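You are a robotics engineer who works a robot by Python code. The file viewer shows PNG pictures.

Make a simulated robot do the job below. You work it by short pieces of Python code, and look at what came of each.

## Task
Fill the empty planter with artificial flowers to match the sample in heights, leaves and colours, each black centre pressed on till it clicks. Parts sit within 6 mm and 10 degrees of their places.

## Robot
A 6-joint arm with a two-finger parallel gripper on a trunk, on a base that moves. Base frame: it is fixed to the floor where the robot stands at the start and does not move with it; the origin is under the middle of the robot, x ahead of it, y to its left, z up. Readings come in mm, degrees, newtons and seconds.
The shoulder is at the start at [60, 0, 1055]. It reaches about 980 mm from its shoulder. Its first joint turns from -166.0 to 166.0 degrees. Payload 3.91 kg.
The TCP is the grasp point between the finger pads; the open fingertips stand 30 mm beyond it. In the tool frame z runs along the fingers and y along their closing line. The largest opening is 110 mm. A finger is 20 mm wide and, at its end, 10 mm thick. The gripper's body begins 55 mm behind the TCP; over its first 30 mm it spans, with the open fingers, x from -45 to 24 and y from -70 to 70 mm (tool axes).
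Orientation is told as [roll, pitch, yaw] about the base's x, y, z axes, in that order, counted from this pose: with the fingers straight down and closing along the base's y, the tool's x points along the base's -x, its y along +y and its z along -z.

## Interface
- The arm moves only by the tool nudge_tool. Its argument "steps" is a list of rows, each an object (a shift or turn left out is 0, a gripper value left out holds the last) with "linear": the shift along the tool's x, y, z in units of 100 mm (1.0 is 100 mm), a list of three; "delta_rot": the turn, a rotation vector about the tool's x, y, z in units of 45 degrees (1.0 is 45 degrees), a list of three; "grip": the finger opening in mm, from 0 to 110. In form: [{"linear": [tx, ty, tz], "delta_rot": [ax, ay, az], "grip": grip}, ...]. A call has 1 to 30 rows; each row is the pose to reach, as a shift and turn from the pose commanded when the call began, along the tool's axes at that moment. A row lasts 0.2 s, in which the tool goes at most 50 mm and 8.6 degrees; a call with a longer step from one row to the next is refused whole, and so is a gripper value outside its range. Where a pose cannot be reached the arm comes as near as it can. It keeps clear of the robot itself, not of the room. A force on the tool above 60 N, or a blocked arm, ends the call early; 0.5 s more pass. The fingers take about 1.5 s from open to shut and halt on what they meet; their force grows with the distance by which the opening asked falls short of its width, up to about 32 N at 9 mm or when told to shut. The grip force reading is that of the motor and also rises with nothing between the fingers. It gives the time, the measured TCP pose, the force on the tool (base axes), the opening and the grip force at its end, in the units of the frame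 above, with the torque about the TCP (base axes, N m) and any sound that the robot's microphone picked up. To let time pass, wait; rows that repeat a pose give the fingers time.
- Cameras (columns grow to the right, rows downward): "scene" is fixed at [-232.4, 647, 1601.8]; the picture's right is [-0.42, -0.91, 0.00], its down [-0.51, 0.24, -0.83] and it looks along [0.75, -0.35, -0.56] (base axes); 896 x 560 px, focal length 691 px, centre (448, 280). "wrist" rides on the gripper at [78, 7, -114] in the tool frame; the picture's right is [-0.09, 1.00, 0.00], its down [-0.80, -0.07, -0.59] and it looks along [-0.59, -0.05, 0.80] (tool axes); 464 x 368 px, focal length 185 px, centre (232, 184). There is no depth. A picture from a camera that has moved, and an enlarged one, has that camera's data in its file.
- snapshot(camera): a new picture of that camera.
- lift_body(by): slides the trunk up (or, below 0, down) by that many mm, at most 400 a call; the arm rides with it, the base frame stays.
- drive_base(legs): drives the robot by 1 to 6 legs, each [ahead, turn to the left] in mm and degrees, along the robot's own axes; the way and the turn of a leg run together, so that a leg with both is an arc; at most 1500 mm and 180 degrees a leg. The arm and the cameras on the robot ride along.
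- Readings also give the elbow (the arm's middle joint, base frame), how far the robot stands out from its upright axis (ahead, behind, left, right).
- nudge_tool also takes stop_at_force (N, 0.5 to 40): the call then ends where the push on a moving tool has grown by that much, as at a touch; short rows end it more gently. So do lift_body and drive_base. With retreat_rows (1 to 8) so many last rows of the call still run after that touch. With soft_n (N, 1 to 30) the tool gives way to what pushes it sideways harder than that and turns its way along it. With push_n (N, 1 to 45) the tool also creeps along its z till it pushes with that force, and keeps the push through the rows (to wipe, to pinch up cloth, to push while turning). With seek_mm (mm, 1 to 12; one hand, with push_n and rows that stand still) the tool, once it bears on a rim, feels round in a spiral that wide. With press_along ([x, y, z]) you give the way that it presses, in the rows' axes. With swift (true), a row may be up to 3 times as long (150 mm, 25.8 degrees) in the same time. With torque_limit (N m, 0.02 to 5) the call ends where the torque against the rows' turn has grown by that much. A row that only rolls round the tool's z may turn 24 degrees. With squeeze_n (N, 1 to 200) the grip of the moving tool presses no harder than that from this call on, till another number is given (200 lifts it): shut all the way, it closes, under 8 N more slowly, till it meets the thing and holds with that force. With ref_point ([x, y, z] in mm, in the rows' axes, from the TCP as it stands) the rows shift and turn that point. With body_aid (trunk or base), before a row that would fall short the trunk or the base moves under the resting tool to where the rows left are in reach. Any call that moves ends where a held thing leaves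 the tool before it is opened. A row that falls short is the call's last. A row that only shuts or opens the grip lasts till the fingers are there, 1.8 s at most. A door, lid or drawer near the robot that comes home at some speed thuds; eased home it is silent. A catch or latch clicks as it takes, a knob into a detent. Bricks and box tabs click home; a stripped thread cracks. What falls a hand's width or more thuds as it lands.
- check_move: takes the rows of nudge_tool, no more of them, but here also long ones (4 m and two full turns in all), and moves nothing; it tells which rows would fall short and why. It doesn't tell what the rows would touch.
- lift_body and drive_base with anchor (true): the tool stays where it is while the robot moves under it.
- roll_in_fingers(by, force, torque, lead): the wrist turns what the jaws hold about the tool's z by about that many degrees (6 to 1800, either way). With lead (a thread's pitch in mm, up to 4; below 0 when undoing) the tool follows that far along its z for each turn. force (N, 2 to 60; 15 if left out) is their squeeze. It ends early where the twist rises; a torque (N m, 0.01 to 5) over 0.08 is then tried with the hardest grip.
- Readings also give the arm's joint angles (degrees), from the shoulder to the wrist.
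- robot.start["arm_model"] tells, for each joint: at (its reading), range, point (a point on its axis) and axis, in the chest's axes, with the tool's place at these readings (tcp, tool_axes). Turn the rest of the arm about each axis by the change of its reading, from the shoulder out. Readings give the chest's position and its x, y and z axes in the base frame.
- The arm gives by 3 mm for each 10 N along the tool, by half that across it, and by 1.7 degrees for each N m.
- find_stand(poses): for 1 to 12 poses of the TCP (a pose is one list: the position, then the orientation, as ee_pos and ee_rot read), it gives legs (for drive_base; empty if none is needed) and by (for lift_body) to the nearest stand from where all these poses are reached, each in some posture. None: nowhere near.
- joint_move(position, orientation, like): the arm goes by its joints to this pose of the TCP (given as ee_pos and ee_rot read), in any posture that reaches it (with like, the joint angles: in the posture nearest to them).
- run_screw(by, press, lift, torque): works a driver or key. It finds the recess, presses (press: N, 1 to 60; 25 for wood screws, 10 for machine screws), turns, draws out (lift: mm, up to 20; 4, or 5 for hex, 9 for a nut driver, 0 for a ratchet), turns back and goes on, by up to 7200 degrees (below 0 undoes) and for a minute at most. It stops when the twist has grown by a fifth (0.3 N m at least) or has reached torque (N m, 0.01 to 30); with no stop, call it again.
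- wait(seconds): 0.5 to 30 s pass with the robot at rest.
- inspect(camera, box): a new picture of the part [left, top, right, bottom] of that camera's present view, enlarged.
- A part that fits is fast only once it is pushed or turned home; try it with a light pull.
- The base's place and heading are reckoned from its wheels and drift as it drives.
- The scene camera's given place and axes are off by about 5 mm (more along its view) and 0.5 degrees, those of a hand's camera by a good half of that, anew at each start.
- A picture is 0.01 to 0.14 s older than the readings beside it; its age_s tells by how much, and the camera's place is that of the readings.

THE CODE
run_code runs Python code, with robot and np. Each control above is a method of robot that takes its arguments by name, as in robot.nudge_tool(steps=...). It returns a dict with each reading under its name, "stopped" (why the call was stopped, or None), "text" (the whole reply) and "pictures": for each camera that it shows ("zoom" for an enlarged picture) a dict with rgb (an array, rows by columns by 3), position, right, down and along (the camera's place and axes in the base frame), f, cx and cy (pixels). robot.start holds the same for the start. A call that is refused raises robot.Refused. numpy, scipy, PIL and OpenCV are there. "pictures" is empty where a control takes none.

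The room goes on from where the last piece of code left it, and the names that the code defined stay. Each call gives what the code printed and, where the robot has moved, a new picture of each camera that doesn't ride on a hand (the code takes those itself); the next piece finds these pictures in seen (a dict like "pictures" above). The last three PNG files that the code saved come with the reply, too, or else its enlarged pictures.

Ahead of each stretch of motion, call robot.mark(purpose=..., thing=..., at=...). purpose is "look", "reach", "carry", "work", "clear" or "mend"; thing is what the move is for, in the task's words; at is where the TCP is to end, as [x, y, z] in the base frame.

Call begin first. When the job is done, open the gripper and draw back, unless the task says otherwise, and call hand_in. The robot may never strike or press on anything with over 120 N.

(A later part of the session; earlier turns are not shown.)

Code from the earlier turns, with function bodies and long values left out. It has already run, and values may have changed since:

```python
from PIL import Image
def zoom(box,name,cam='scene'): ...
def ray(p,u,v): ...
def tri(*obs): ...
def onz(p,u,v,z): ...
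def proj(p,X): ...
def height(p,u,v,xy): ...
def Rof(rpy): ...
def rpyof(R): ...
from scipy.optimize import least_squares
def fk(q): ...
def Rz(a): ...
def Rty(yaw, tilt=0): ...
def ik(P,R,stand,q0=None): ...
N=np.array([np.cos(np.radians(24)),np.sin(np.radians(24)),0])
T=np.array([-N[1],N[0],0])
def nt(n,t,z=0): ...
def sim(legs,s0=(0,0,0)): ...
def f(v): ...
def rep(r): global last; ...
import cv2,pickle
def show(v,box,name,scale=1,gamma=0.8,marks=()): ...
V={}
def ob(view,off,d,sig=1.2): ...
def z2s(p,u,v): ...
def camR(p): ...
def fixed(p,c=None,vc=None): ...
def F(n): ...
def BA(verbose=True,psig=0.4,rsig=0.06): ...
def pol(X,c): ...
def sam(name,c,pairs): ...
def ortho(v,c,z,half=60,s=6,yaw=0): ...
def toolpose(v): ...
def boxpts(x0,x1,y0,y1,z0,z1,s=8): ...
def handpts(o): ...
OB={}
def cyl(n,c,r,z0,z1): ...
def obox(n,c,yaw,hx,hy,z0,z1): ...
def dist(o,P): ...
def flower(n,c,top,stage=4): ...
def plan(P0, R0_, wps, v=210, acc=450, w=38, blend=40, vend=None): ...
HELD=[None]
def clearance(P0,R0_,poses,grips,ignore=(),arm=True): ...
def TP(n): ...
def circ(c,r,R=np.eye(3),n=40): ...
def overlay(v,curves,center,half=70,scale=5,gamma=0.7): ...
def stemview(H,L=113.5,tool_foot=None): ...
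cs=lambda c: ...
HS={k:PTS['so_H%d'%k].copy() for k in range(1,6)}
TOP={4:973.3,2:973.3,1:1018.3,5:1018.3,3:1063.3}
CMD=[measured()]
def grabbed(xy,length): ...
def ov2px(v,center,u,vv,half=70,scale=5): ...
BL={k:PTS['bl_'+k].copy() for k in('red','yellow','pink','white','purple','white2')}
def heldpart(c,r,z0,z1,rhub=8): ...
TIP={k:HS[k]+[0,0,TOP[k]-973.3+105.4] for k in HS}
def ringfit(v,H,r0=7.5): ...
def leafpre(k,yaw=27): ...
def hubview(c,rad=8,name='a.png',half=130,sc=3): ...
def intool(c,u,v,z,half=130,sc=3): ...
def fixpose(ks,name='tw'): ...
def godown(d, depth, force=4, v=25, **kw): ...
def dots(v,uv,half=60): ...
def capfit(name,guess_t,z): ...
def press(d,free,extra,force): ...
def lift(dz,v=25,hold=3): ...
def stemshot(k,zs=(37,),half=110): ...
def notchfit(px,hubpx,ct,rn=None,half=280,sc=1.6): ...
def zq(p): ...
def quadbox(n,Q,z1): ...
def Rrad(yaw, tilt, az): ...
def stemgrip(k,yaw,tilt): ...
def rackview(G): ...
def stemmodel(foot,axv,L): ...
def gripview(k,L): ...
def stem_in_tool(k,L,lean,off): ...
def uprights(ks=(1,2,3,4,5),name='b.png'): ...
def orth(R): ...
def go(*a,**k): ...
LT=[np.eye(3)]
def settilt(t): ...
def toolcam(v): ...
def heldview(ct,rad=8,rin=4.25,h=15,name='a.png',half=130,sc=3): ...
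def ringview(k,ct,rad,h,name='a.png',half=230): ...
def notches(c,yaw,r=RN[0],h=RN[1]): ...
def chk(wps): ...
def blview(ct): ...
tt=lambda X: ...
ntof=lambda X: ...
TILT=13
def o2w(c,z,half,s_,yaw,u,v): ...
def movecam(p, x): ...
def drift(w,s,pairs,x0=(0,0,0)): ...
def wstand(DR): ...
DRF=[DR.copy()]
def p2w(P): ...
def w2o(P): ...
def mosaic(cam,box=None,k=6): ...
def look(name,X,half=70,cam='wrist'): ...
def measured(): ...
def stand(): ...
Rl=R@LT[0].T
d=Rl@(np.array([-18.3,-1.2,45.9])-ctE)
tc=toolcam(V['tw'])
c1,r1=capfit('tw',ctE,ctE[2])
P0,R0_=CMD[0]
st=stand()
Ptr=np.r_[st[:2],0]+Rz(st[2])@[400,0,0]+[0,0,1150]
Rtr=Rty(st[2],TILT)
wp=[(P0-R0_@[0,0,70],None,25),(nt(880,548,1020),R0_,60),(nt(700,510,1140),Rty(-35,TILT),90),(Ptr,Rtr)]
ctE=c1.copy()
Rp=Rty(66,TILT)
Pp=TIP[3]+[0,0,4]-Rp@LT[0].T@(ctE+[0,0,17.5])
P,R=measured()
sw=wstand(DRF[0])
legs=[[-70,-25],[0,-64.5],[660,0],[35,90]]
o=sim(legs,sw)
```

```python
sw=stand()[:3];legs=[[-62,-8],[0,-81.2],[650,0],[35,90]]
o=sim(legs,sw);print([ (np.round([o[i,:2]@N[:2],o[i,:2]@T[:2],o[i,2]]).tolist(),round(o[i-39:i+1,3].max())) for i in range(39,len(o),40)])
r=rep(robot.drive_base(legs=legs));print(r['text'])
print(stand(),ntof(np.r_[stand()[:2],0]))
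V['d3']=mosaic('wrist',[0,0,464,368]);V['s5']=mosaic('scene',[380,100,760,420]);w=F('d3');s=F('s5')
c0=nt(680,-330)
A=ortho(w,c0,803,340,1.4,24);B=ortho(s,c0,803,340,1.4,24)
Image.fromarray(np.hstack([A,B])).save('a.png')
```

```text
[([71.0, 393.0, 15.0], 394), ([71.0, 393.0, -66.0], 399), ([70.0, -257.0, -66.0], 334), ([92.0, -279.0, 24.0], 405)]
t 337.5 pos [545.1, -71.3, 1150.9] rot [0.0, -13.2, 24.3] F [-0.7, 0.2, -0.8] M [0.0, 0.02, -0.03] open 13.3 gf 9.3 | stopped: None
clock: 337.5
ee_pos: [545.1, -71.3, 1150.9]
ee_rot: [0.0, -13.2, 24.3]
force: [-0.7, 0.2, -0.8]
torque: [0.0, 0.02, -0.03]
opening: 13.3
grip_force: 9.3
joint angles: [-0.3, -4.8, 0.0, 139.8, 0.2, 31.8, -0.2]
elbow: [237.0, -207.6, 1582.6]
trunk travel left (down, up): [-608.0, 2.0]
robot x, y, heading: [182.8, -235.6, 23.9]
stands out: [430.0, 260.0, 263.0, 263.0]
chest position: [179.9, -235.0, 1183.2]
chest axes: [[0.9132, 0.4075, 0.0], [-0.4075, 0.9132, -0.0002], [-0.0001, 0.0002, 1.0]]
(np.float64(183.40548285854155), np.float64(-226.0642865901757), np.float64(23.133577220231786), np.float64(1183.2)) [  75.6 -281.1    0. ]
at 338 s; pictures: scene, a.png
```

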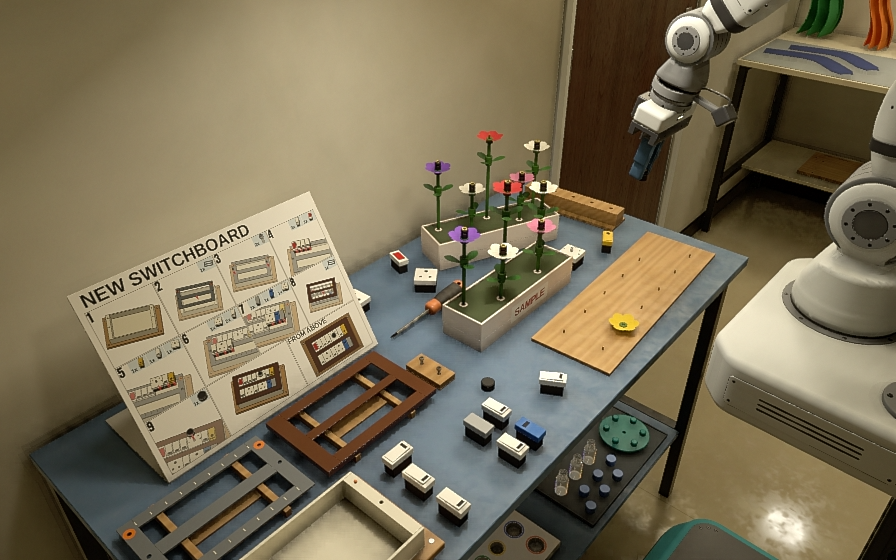

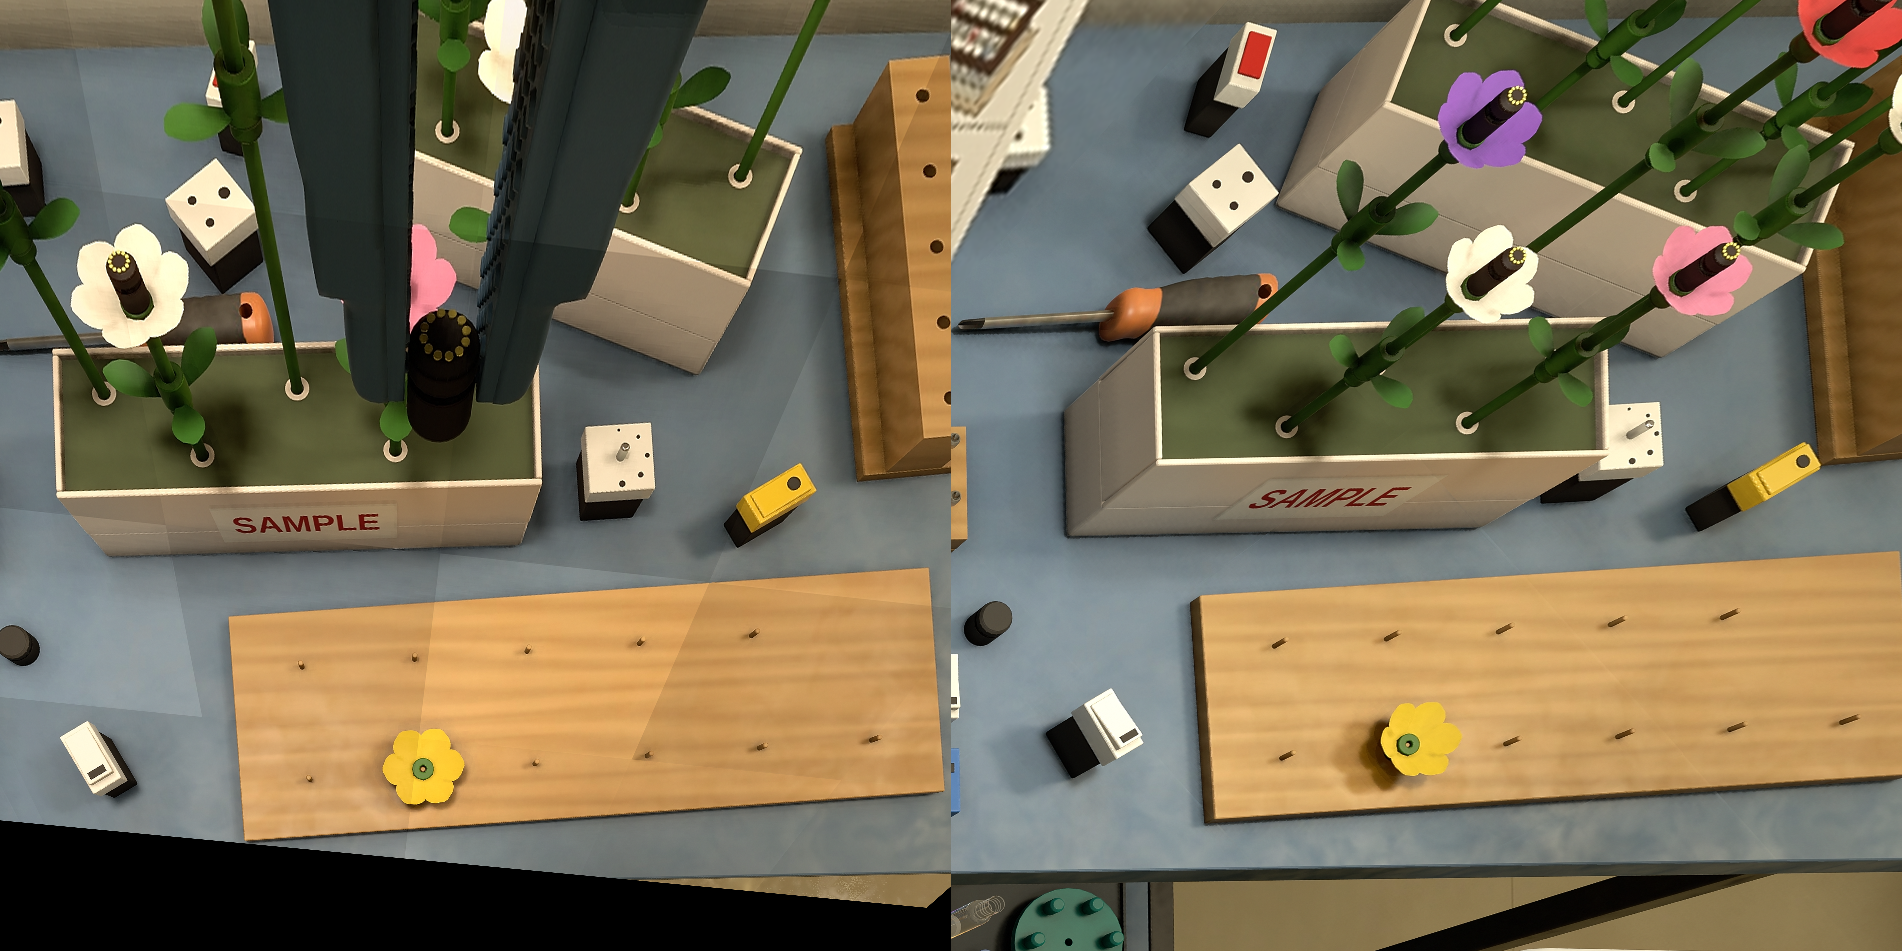

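```python
ow=lambda u,v:proj(w,o2w(c0,803,340,1.4,24,u,v));os_=lambda u,v:proj(s,o2w(c0,803,340,1.4,24,u,v))
A_=[onz(w,*ow(*a),z) for a,z in[((447,131),858.8),((740,177),858.8),((423,769),813.4),((229,617),803),((246,840),803),((103,394),858.8),((202,455),858.8),((395,450),858.8)]]
B_=[HS[2],HS[5],BL['yellow']]+[onz(s,*os_(*a),z) for a,z in[((249,596),803),((260,820),803),((243,369),858.8),((335,427),858.8),((515,423),858.8)]]
def rigid(A_,B_):
    A_,B_=np.array(A_),np.array(B_);o=least_squares(lambda x:((A_@Rz(x[2]).T+[x[0],x[1],0])-B_)[:,:2].ravel(),[0,0,0]);print(o.x.round(2),o.fun.round(1));return o.x
def adddrift(x):
    t_=Rz(x[2])@[DRF[0][0],DRF[0][1],0]+[x[0],x[1],0];DRF[0]=np.array([t_[0],t_[1],DRF[0][2]+x[2]])
adddrift(rigid(A_,B_));print(DRF[0],stand(),ntof(np.r_[stand()[:2],0]))
CMD[0]=measured();P0,R0_=CMD[0]
for yaw in(50,60,70):
    Rp=Rty(yaw,TILT);Pp=TIP[3]+[0,0,4]-Rp@LT[0].T@(ctE+[0,0,17.5]);print(Pp)
    wp=[(Pp+[-40,-7,40],Rp,40),(Pp+[0,0,14],Rp,10),(Pp,Rp)]
    go(wp,dry=True);chk(wp+[(Pp-[0,0,15],Rp)])
tc=toolcam(V['d3']);Image.fromarray(overlay(tc,[circ(ctE,4.07),circ(ctE+[0,0,17],6.7)],ctE,half=130,scale=3,gamma=.5)).save('a.png')
```

```text
[18.1 -1.9 -0.4] [ 0.3 -0.2 -0.5 -0.2 -0.7  0.  -0.8  1.1  1.1 -1.6  0.1  0.7  0.3  0.5  0.3 -0.4]
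[24.9  9.4 -1.2] (np.float64(199.99668344137487), np.float64(-229.15151104071978), np.float64(22.749014939765626), np.float64(1183.2)) [  89.5 -290.7    0. ]
[ 964.5    1.  1098.2]
rows 14 clear [('f3:blossom', 3), ('f3:tip', 4), ('f3:stem', 18), ('f3:leaf', 50), ('s_white2:cap', 85)] ik err 0.0 elbow 58..139 j6 -40..-1
every row is in reach
[ 964.9    0.6 1098.2]
rows 14 clear [('f3:blossom', 3), ('f3:tip', 4), ('f3:stem', 18), ('f3:leaf', 50), ('s_white2:cap', 85)] ik err 0.0 elbow 56..139 j6 -51..-2
every row is in reach
[ 965.3    0.4 1098.2]
rows 14 clear [('f3:blossom', 3), ('f3:tip', 4), ('f3:stem', 18), ('f3:leaf', 50), ('s_white2:cap', 85)] ik err 0.0 elbow 53..139 j6 -61..-2
every row is in reach
at 338 s; pictures: scene, a.png
```

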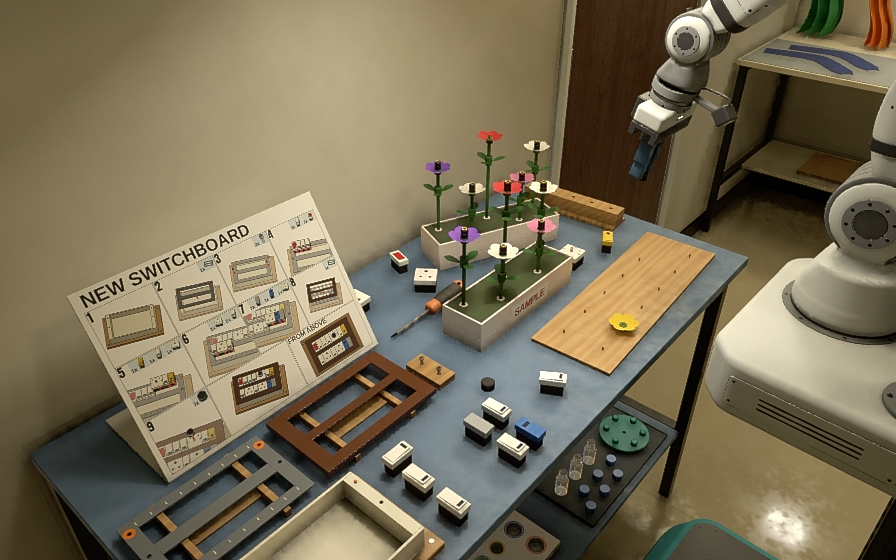

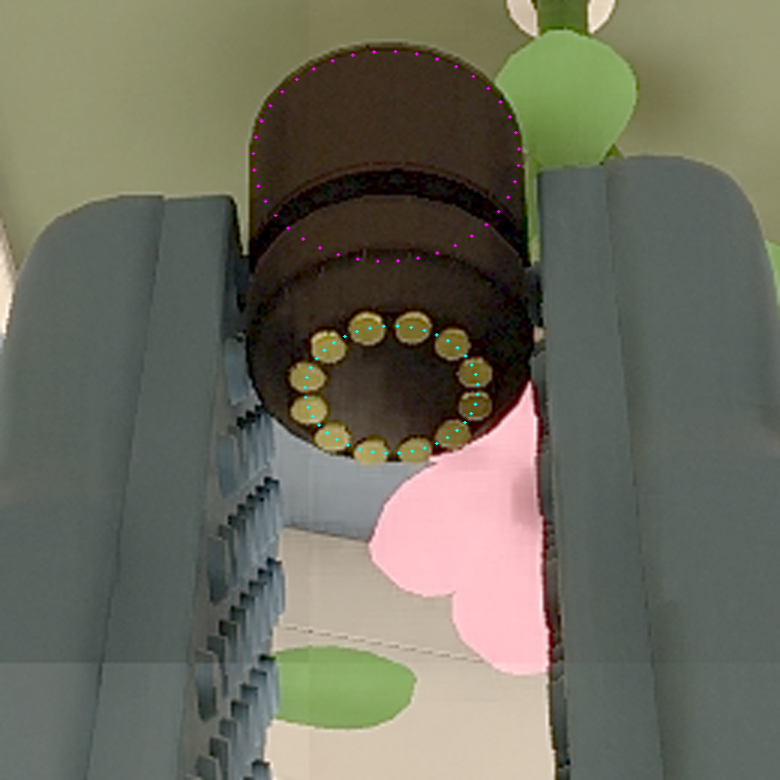

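```python
Rp=Rty(60,TILT);Pp=TIP[3]+[0,0,5]-Rp@LT[0].T@(ctE+[0,0,17.5])
wp=[(Pp+[-40,-7,40],Rp,40),(Pp+[0,0,14],Rp,10),(Pp,Rp)]
robot.mark(purpose='carry',thing='black centre',at=w2o(Pp-[0,0,13]))
r=go(wp,minclear=2,hold=1)
bot=ringview(3,ctE,6.8,17.5,half=200)
def capwrist():
    P,R=measured();w=look('tw',[P+R@LT[0].T@ctE,TIP[3]-[0,0,15]],half=130);tc=toolcam(V['tw'])
    Image.fromarray(overlay(tc,[circ(ctE,4.07),circ(ctE+[0,0,17.5],6.8),[ctE+[0,0,z] for z in np.arange(17.5,45,2.5)]],ctE+[0,0,18],half=130,scale=3.5,gamma=.6)).save('b.png')
capwrist()
```

```text
rows 15 clear [('f3:blossom', 4), ('f3:tip', 5), ('f3:stem', 19), ('f3:leaf', 51), ('s_white2:cap', 86)] ik err 0.0 elbow 56..139 j6 -51..-2
t 340.7 pos [940.7, 11.8, 1097.6] rot [0.0, -12.9, 61.0] F [0.0, 0.2, 0.2] M [-0.01, 0.0, 0.02] open 13.3 gf 9.7 | stopped: None
 cam-based [ 966.13    2.29 1097.71] err [ 1.28  1.64 -1.51] rot err [-0.03  0.05 -0.09] M-cmd [ 0.83  1.07 -0.98]
bottom - tip [1.2 1.6 3.5]
at 341 s; pictures: scene, a.png, b.png
```

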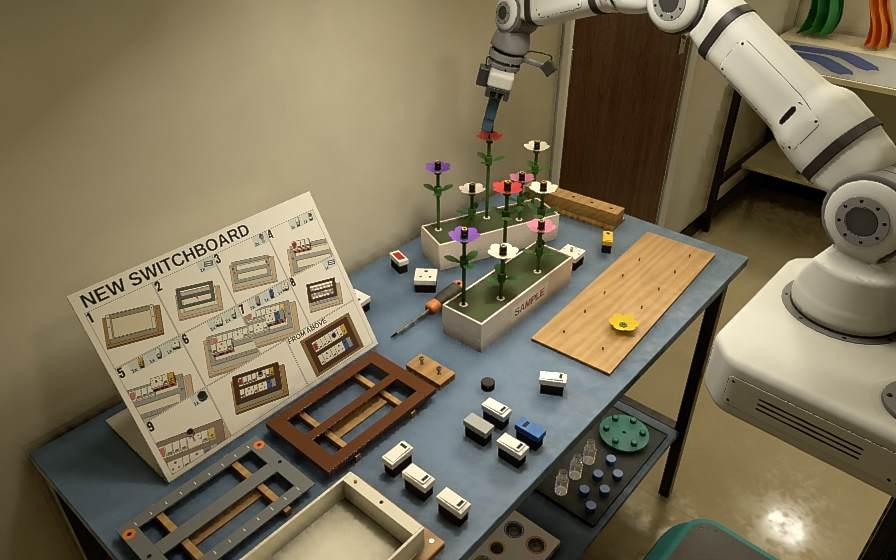

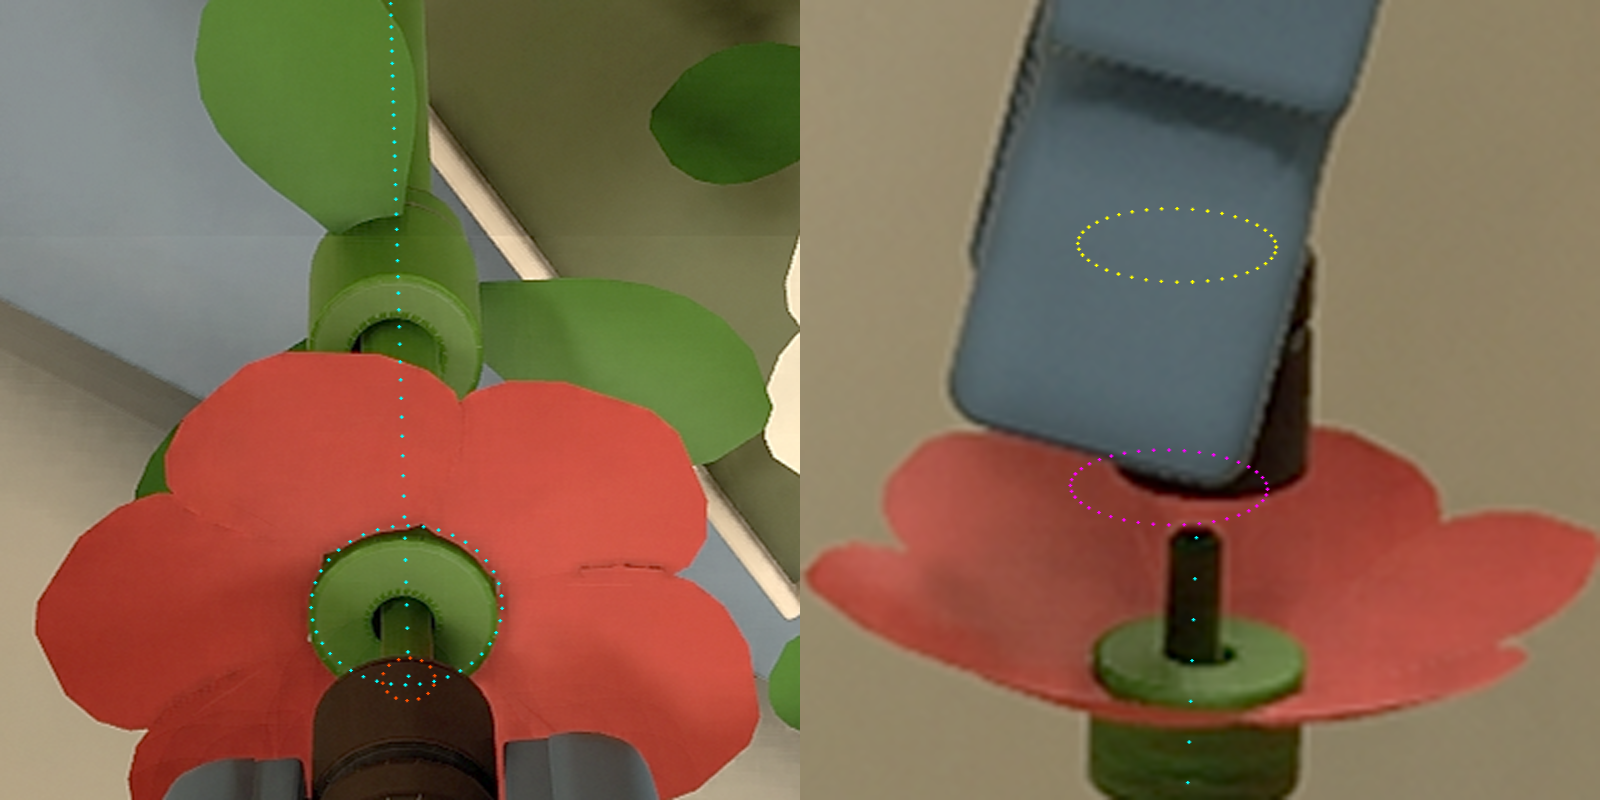

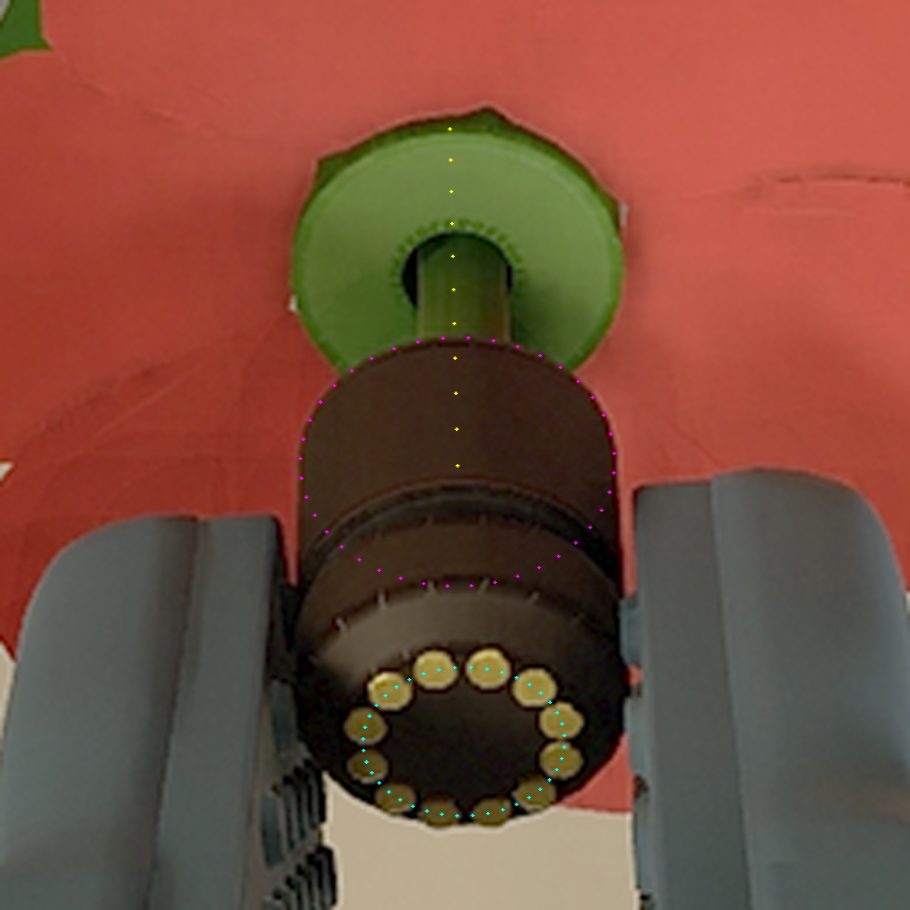

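```python
robot.mark(purpose='work',thing='black centre',at=w2o(CMD[0][0]+[0,0.9,-15]))
r=godown(np.array([0,0.87,0]),17.5,force=4,v=15)
capwrist();sA=stemshot(3);Image.fromarray(sA).save('a.png')
```

```text
t 342.8 pos [940.2, 12.7, 1084.5] rot [0.0, -13.0, 61.0] F [-0.1, -0.6, 1.6] M [0.02, 0.01, 0.01] open 13.3 gf 9.2 | stopped: stopped in row 7: the force on the tool changed by as much as was asked; the commanded pose now lies on the row's line, as far along as the tool got
 cam-based [ 965.03    3.7  1084.95] err [-0.27  1.61  3.75] rot err [ 0.01 -0.06 -0.01] M-cmd [0. 0. 0.]
  ['heard: snap', "stopped in row 7: the force on the tool changed by as much as was asked; the commanded pose now lies on the row's line, as far along as the tool got"]
at 343 s; pictures: scene, b.png, a.png
```

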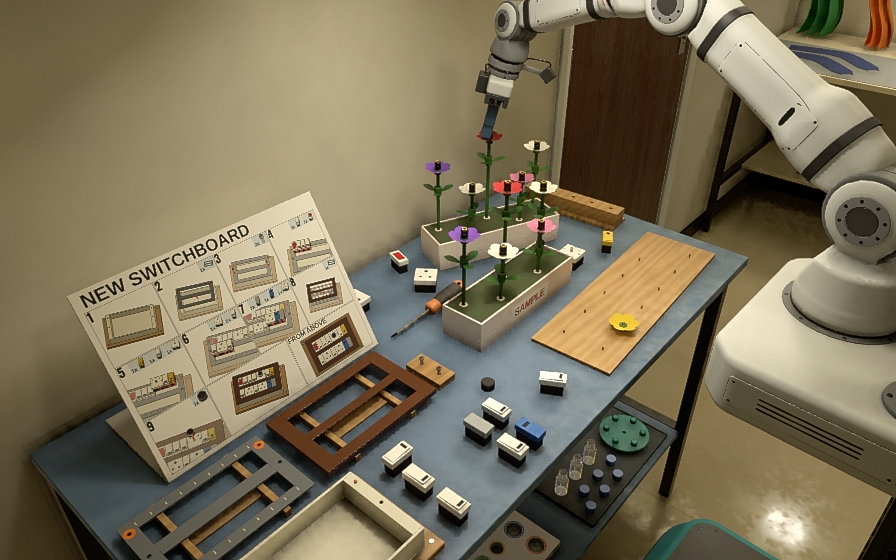

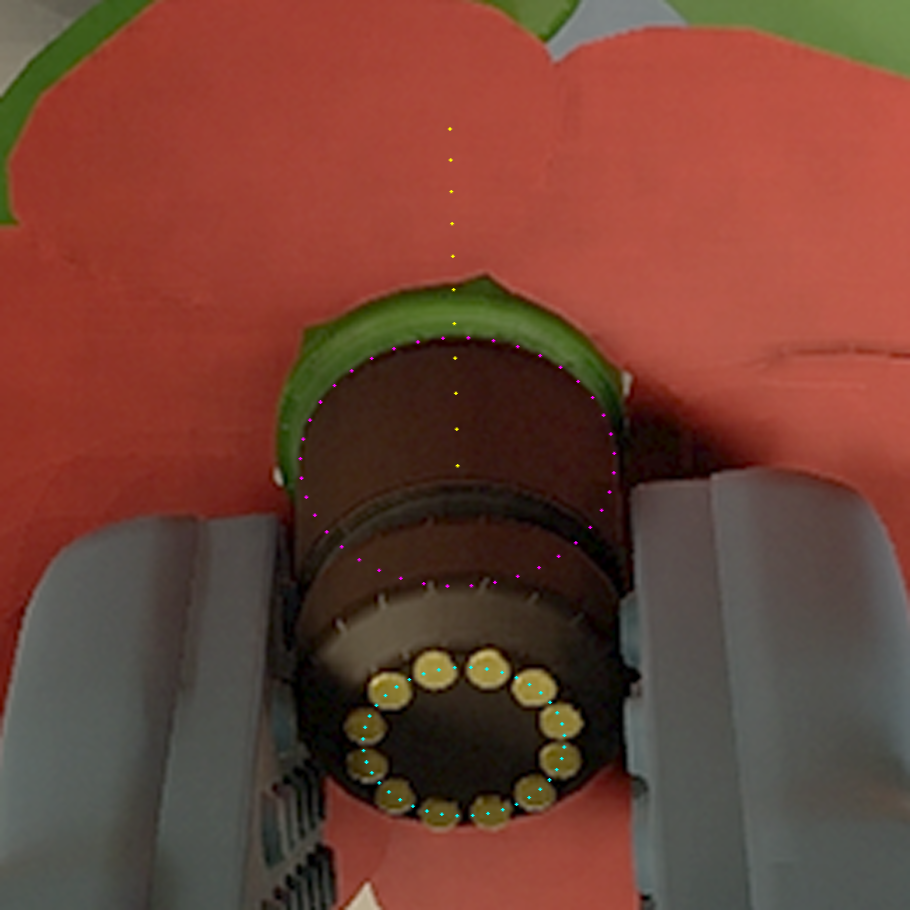

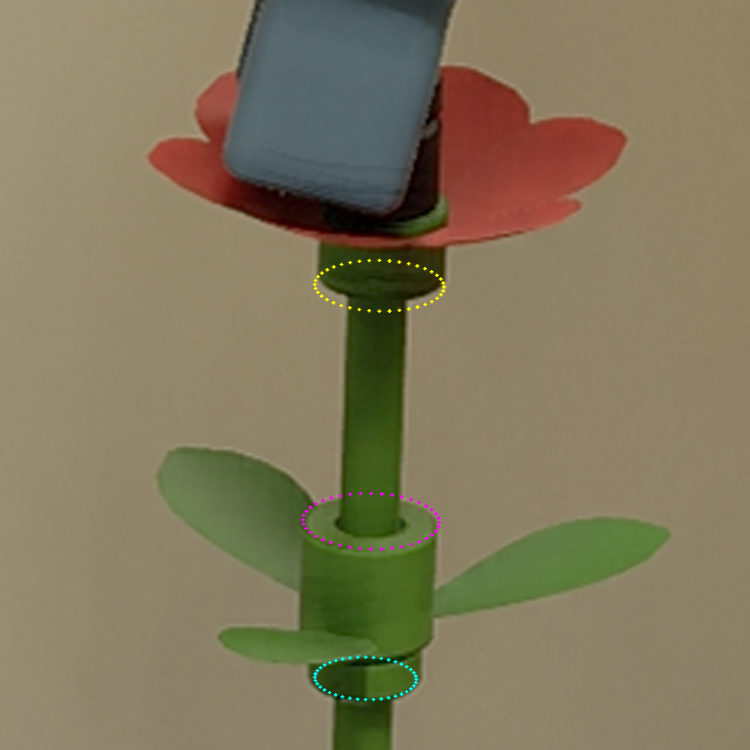

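```python
r=lift(3.3,v=10,hold=2)
sB=stemshot(3);Image.fromarray(np.hstack([sA,sB])).save('a.png')
```

```text
t 343.8 pos [940.9, 12.6, 1087.5] rot [0.0, -12.9, 61.0] F [-0.4, 0.0, 0.6] M [0.0, -0.02, -0.03] open 13.3 gf 9.7 | stopped: None
 cmd z 1087.77 ['mean force: [-0.2, 0.14, 0.02]']
at 344 s; pictures: scene, a.png
```

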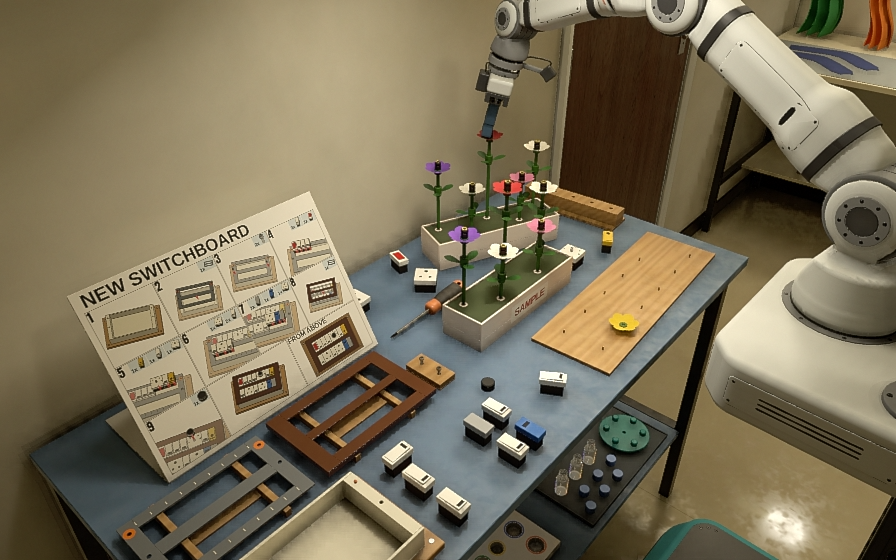

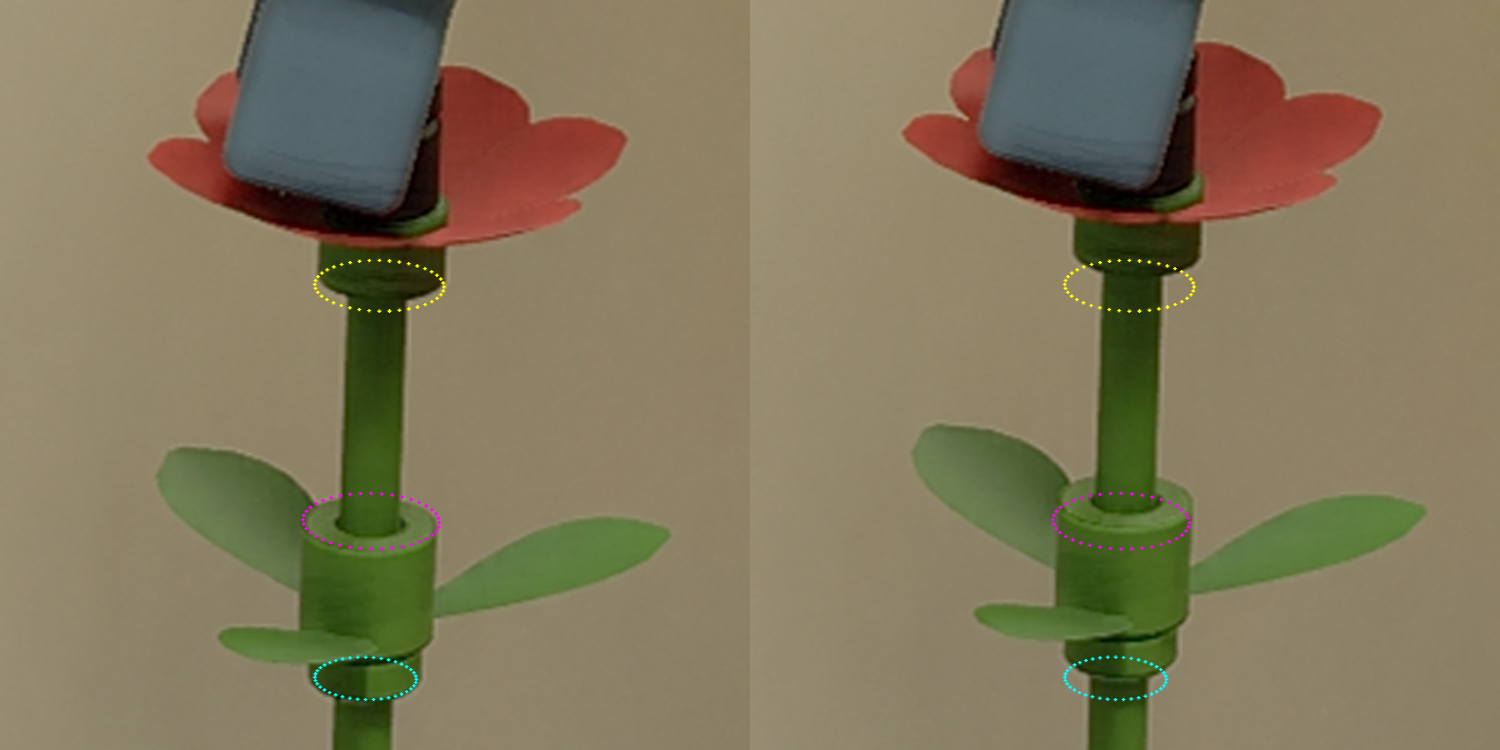

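```python
r=lift(-2.7,v=10,hold=1)
HELD[0]=None;flower('f3',HS[3],TOP[3],4);P0,R0_=CMD[0]
Pend=np.r_[720,-150,1175]
robot.mark(purpose='clear',thing='black centre',at=w2o(Pend))
r=go([],endgrip=18)
wp=[(P0+[0,0,40],None,18),(Pend,Rty(45,TILT))]
r=go(wp,grip=60,gfrom=4,minclear=0.5,hold=2)
uprights()
p=zoom([400,110,590,240],'a.png')
```

```text
t 344.8 pos [941.5, 11.8, 1086.3] rot [0.0, -12.9, 61.0] F [-0.5, 0.4, 0.5] M [-0.03, 0.01, 0.0] open 13.3 gf 9.2 | stopped: None
 cmd z 1085.07 []
t 346.2 pos [940.6, 12.3, 1083.8] rot [0.1, -12.9, 61.0] F [-0.7, -0.2, -0.6] M [0.03, 0.02, 0.0] open 19.7 gf 0.1 | stopped: None
 cam-based [ 965.75    3.47 1084.58] err [ 0.45  1.38 -0.49] rot err [-0.1   0.05 -0.02] M-cmd [ 0.45  1.38 -0.49]
  ['mean force: [-0.05, 0.05, 0.04]']
rows 14 clear [('f3:cap', 1), ('f3:blossom', 2), ('f3:tip', 5), ('f3:stem', 17), ('f3:leaf', 49)] ik err 0.0 elbow 55..116 j6 -51..-50
t 349.3 pos [698.5, -146.4, 1176.3] rot [0.0, -13.3, 46.0] F [-0.7, 0.9, -0.3] M [-0.01, -0.03, 0.01] open 59.8 gf 0.1 | stopped: None
 cam-based [ 720.9  -150.82 1176.43] err [ 0.9  -0.82  1.43] rot err [ 0.12 -0.21 -0.16] M-cmd [ 0.59 -0.53  0.93]
  ['mean force: [-0.02, 0.05, -0.26]']
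a.png (560, 896, 3) 2975.9 245.5 732.3
at 349 s; pictures: scene, b.png, a.png
```

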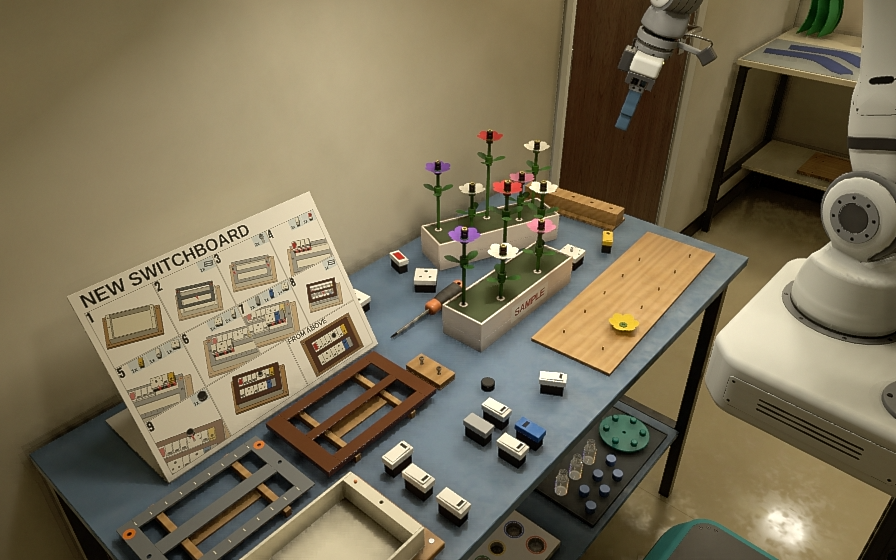

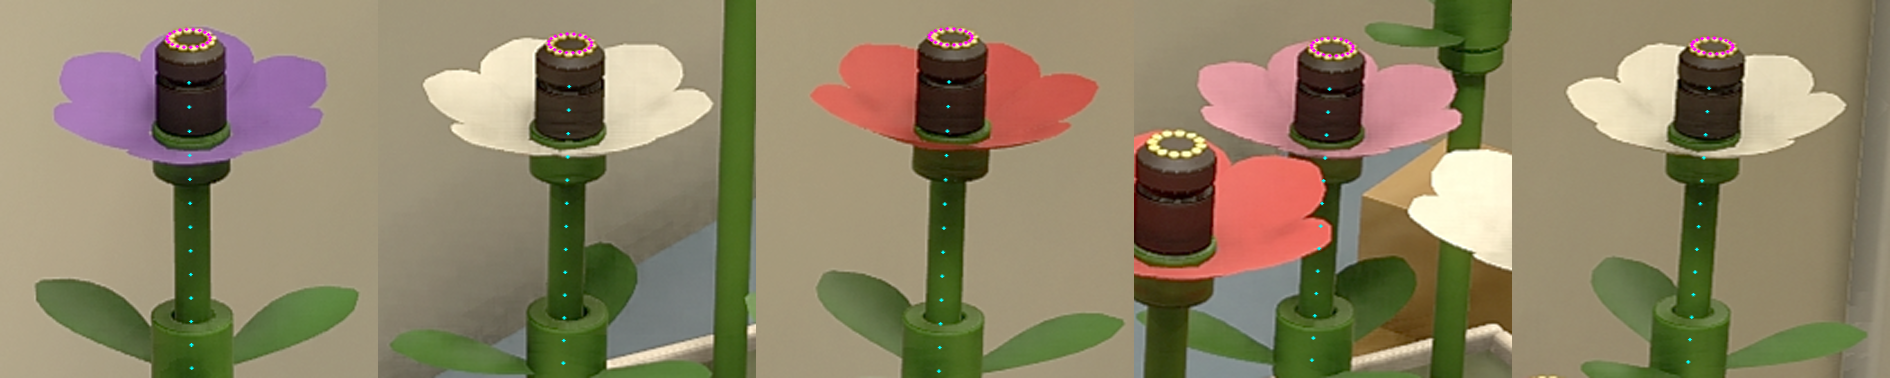

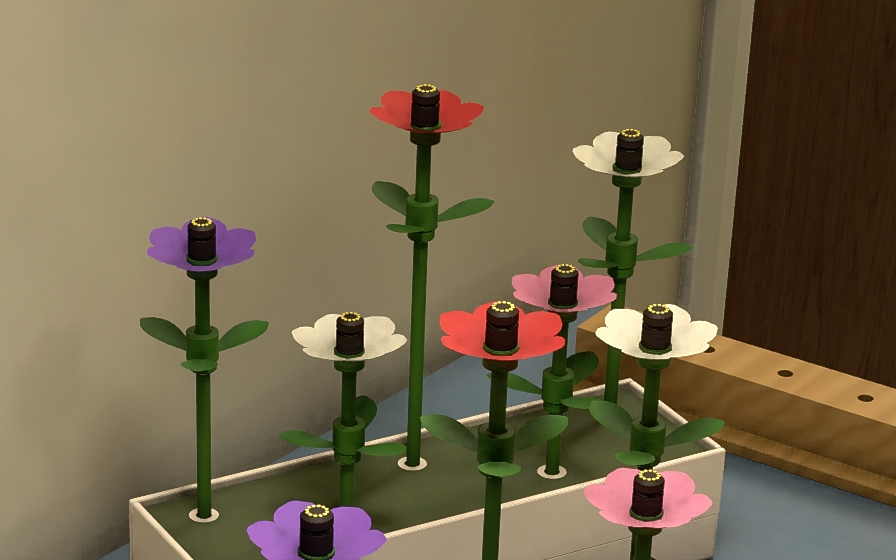

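```python
s=look('ts',[[741,83,1075],[700,200,850],HS[1],HS[5]+[0,0,170],TIP[3]+[0,0,20],[800,-30,850]],cam='scene',half=150)
cur=[]
for k in OB:
    if k.startswith('s_') and k.endswith(':cap'): print(k,OB[k][1],OB[k][4]);cur.append(circ(np.r_[OB[k][1],OB[k][4]+1],4.1,n=14))
print(TOP)
cur2=[circ(np.r_[HS[k][:2],TOP[k]],4.1,n=14) for k in HS]
Image.fromarray(overlay(s,[np.vstack(cur),np.vstack(cur2)],np.array([830,60,950]),half=620,scale=1.0,gamma=.85)).save('a.png')
a=robot.start['pictures']['scene']['rgb'].astype(float);b=robot.snapshot(camera='scene')['pictures']['scene']['rgb'].astype(float)
d=np.abs(cv2.GaussianBlur(a,(0,0),1)-cv2.GaussianBlur(b*np.median(a)/np.median(b),(0,0),1)).max(2)
Image.fromarray(cv2.resize(np.clip(d*4,0,255).astype('uint8'),None,fx=1.6,fy=1.6)).save('b.png')
```

```text
s_purple:cap [689.5 192. ] 1017
s_white1:cap [678.6 120.8] 972
s_red:cap [741.  83.] 1062
s_pink:cap [729.6  12. ] 972
s_white2:cap [791.5 -25.3] 1017
{4: 973.3, 2: 973.3, 1: 1018.3, 5: 1018.3, 3: 1063.3}
at 349 s; pictures: a.png, b.png
```

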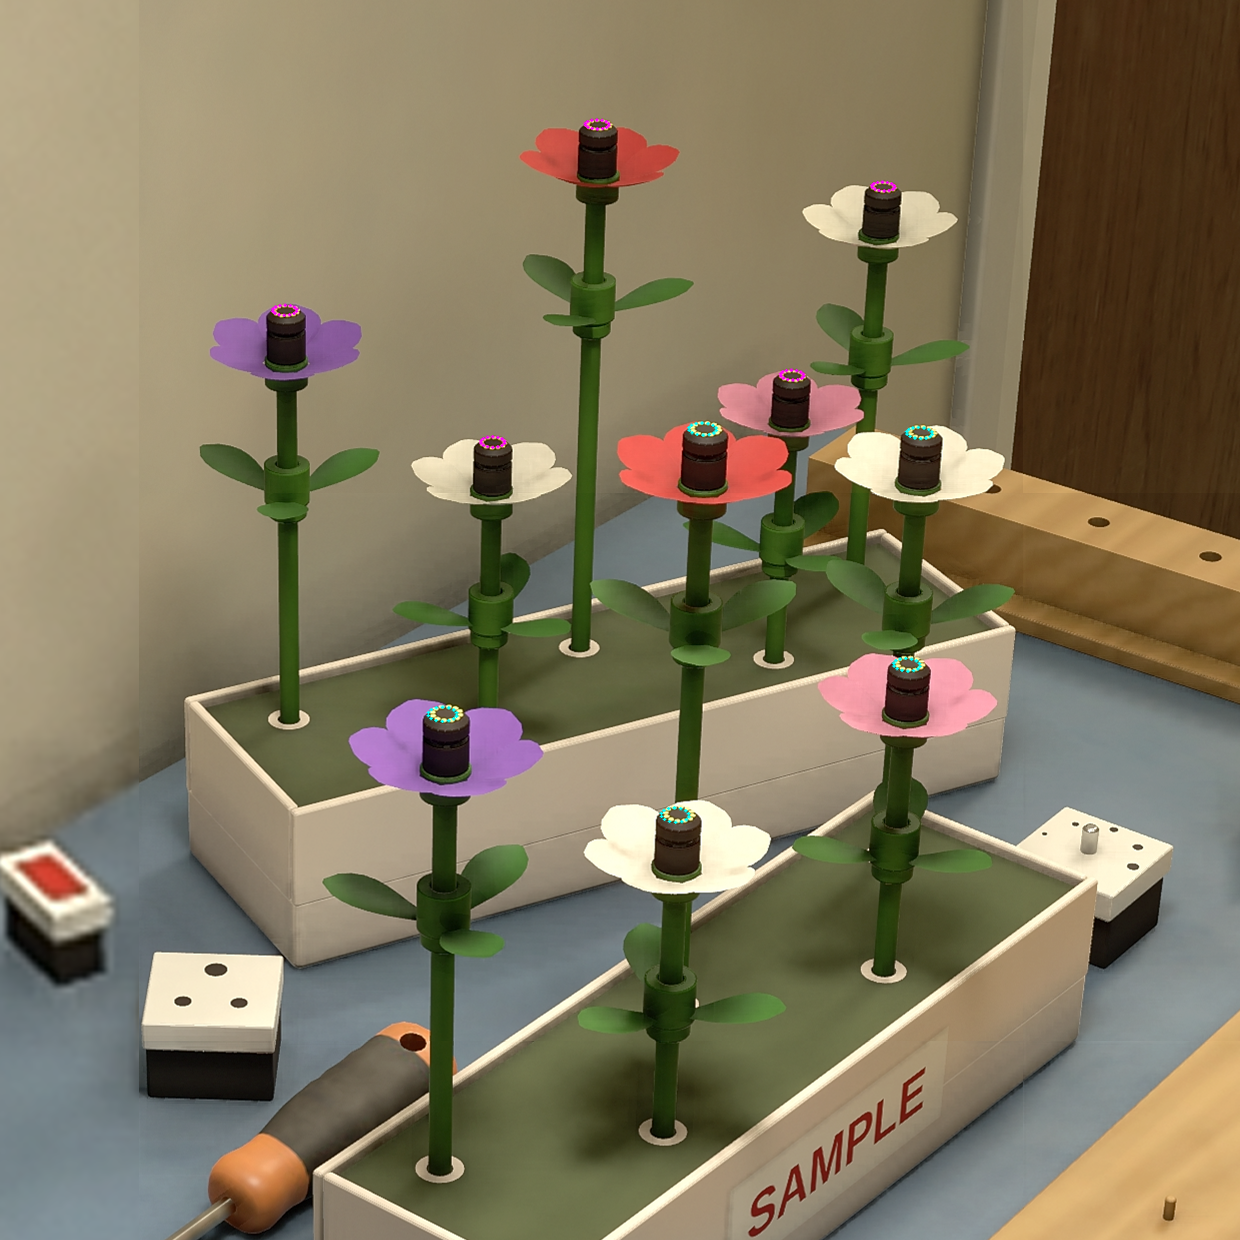

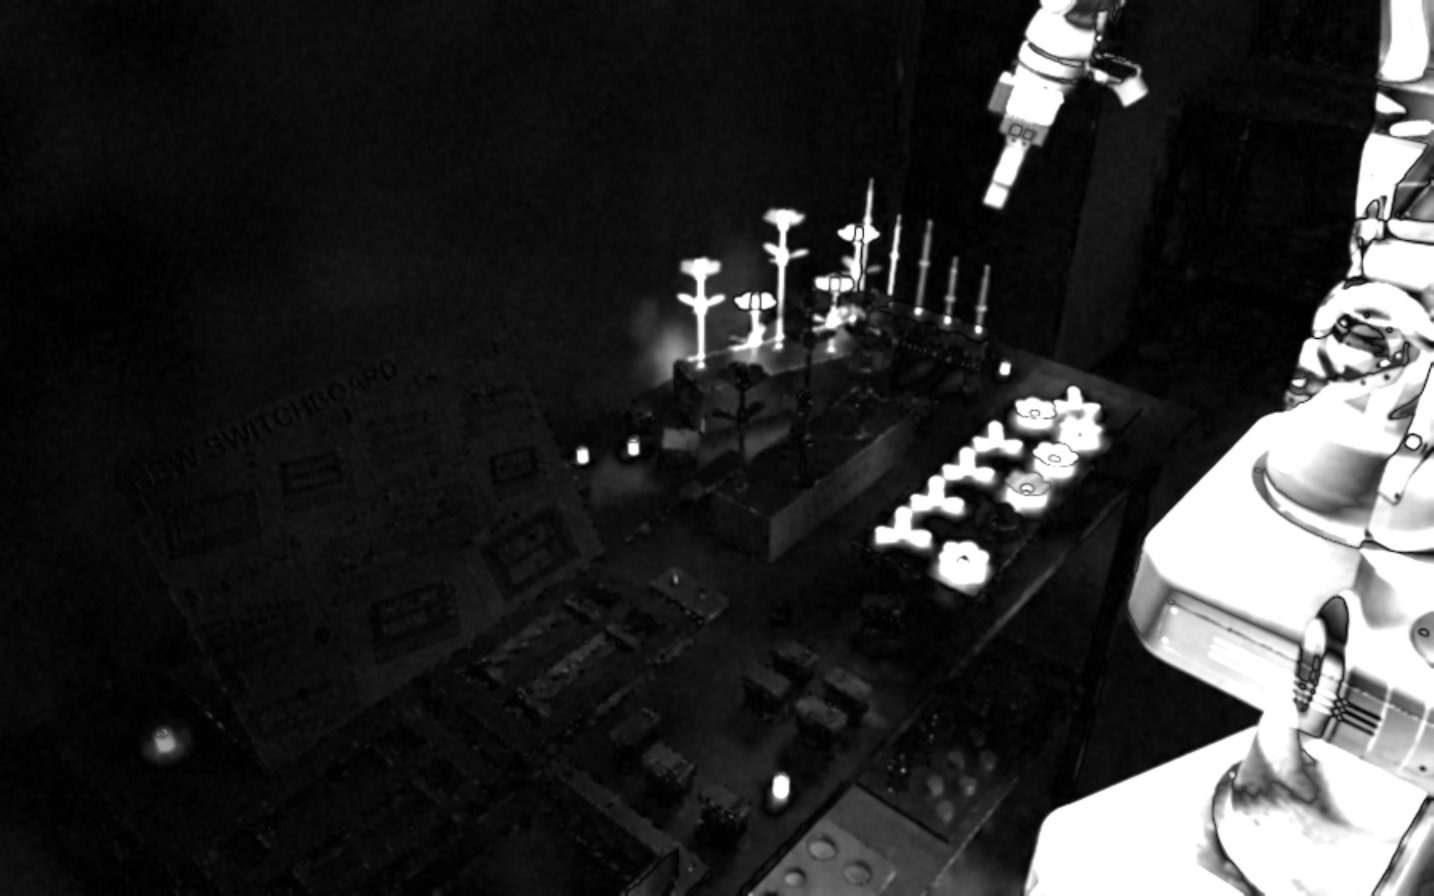

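Request:
hand_in()

```text
Handed in.
```

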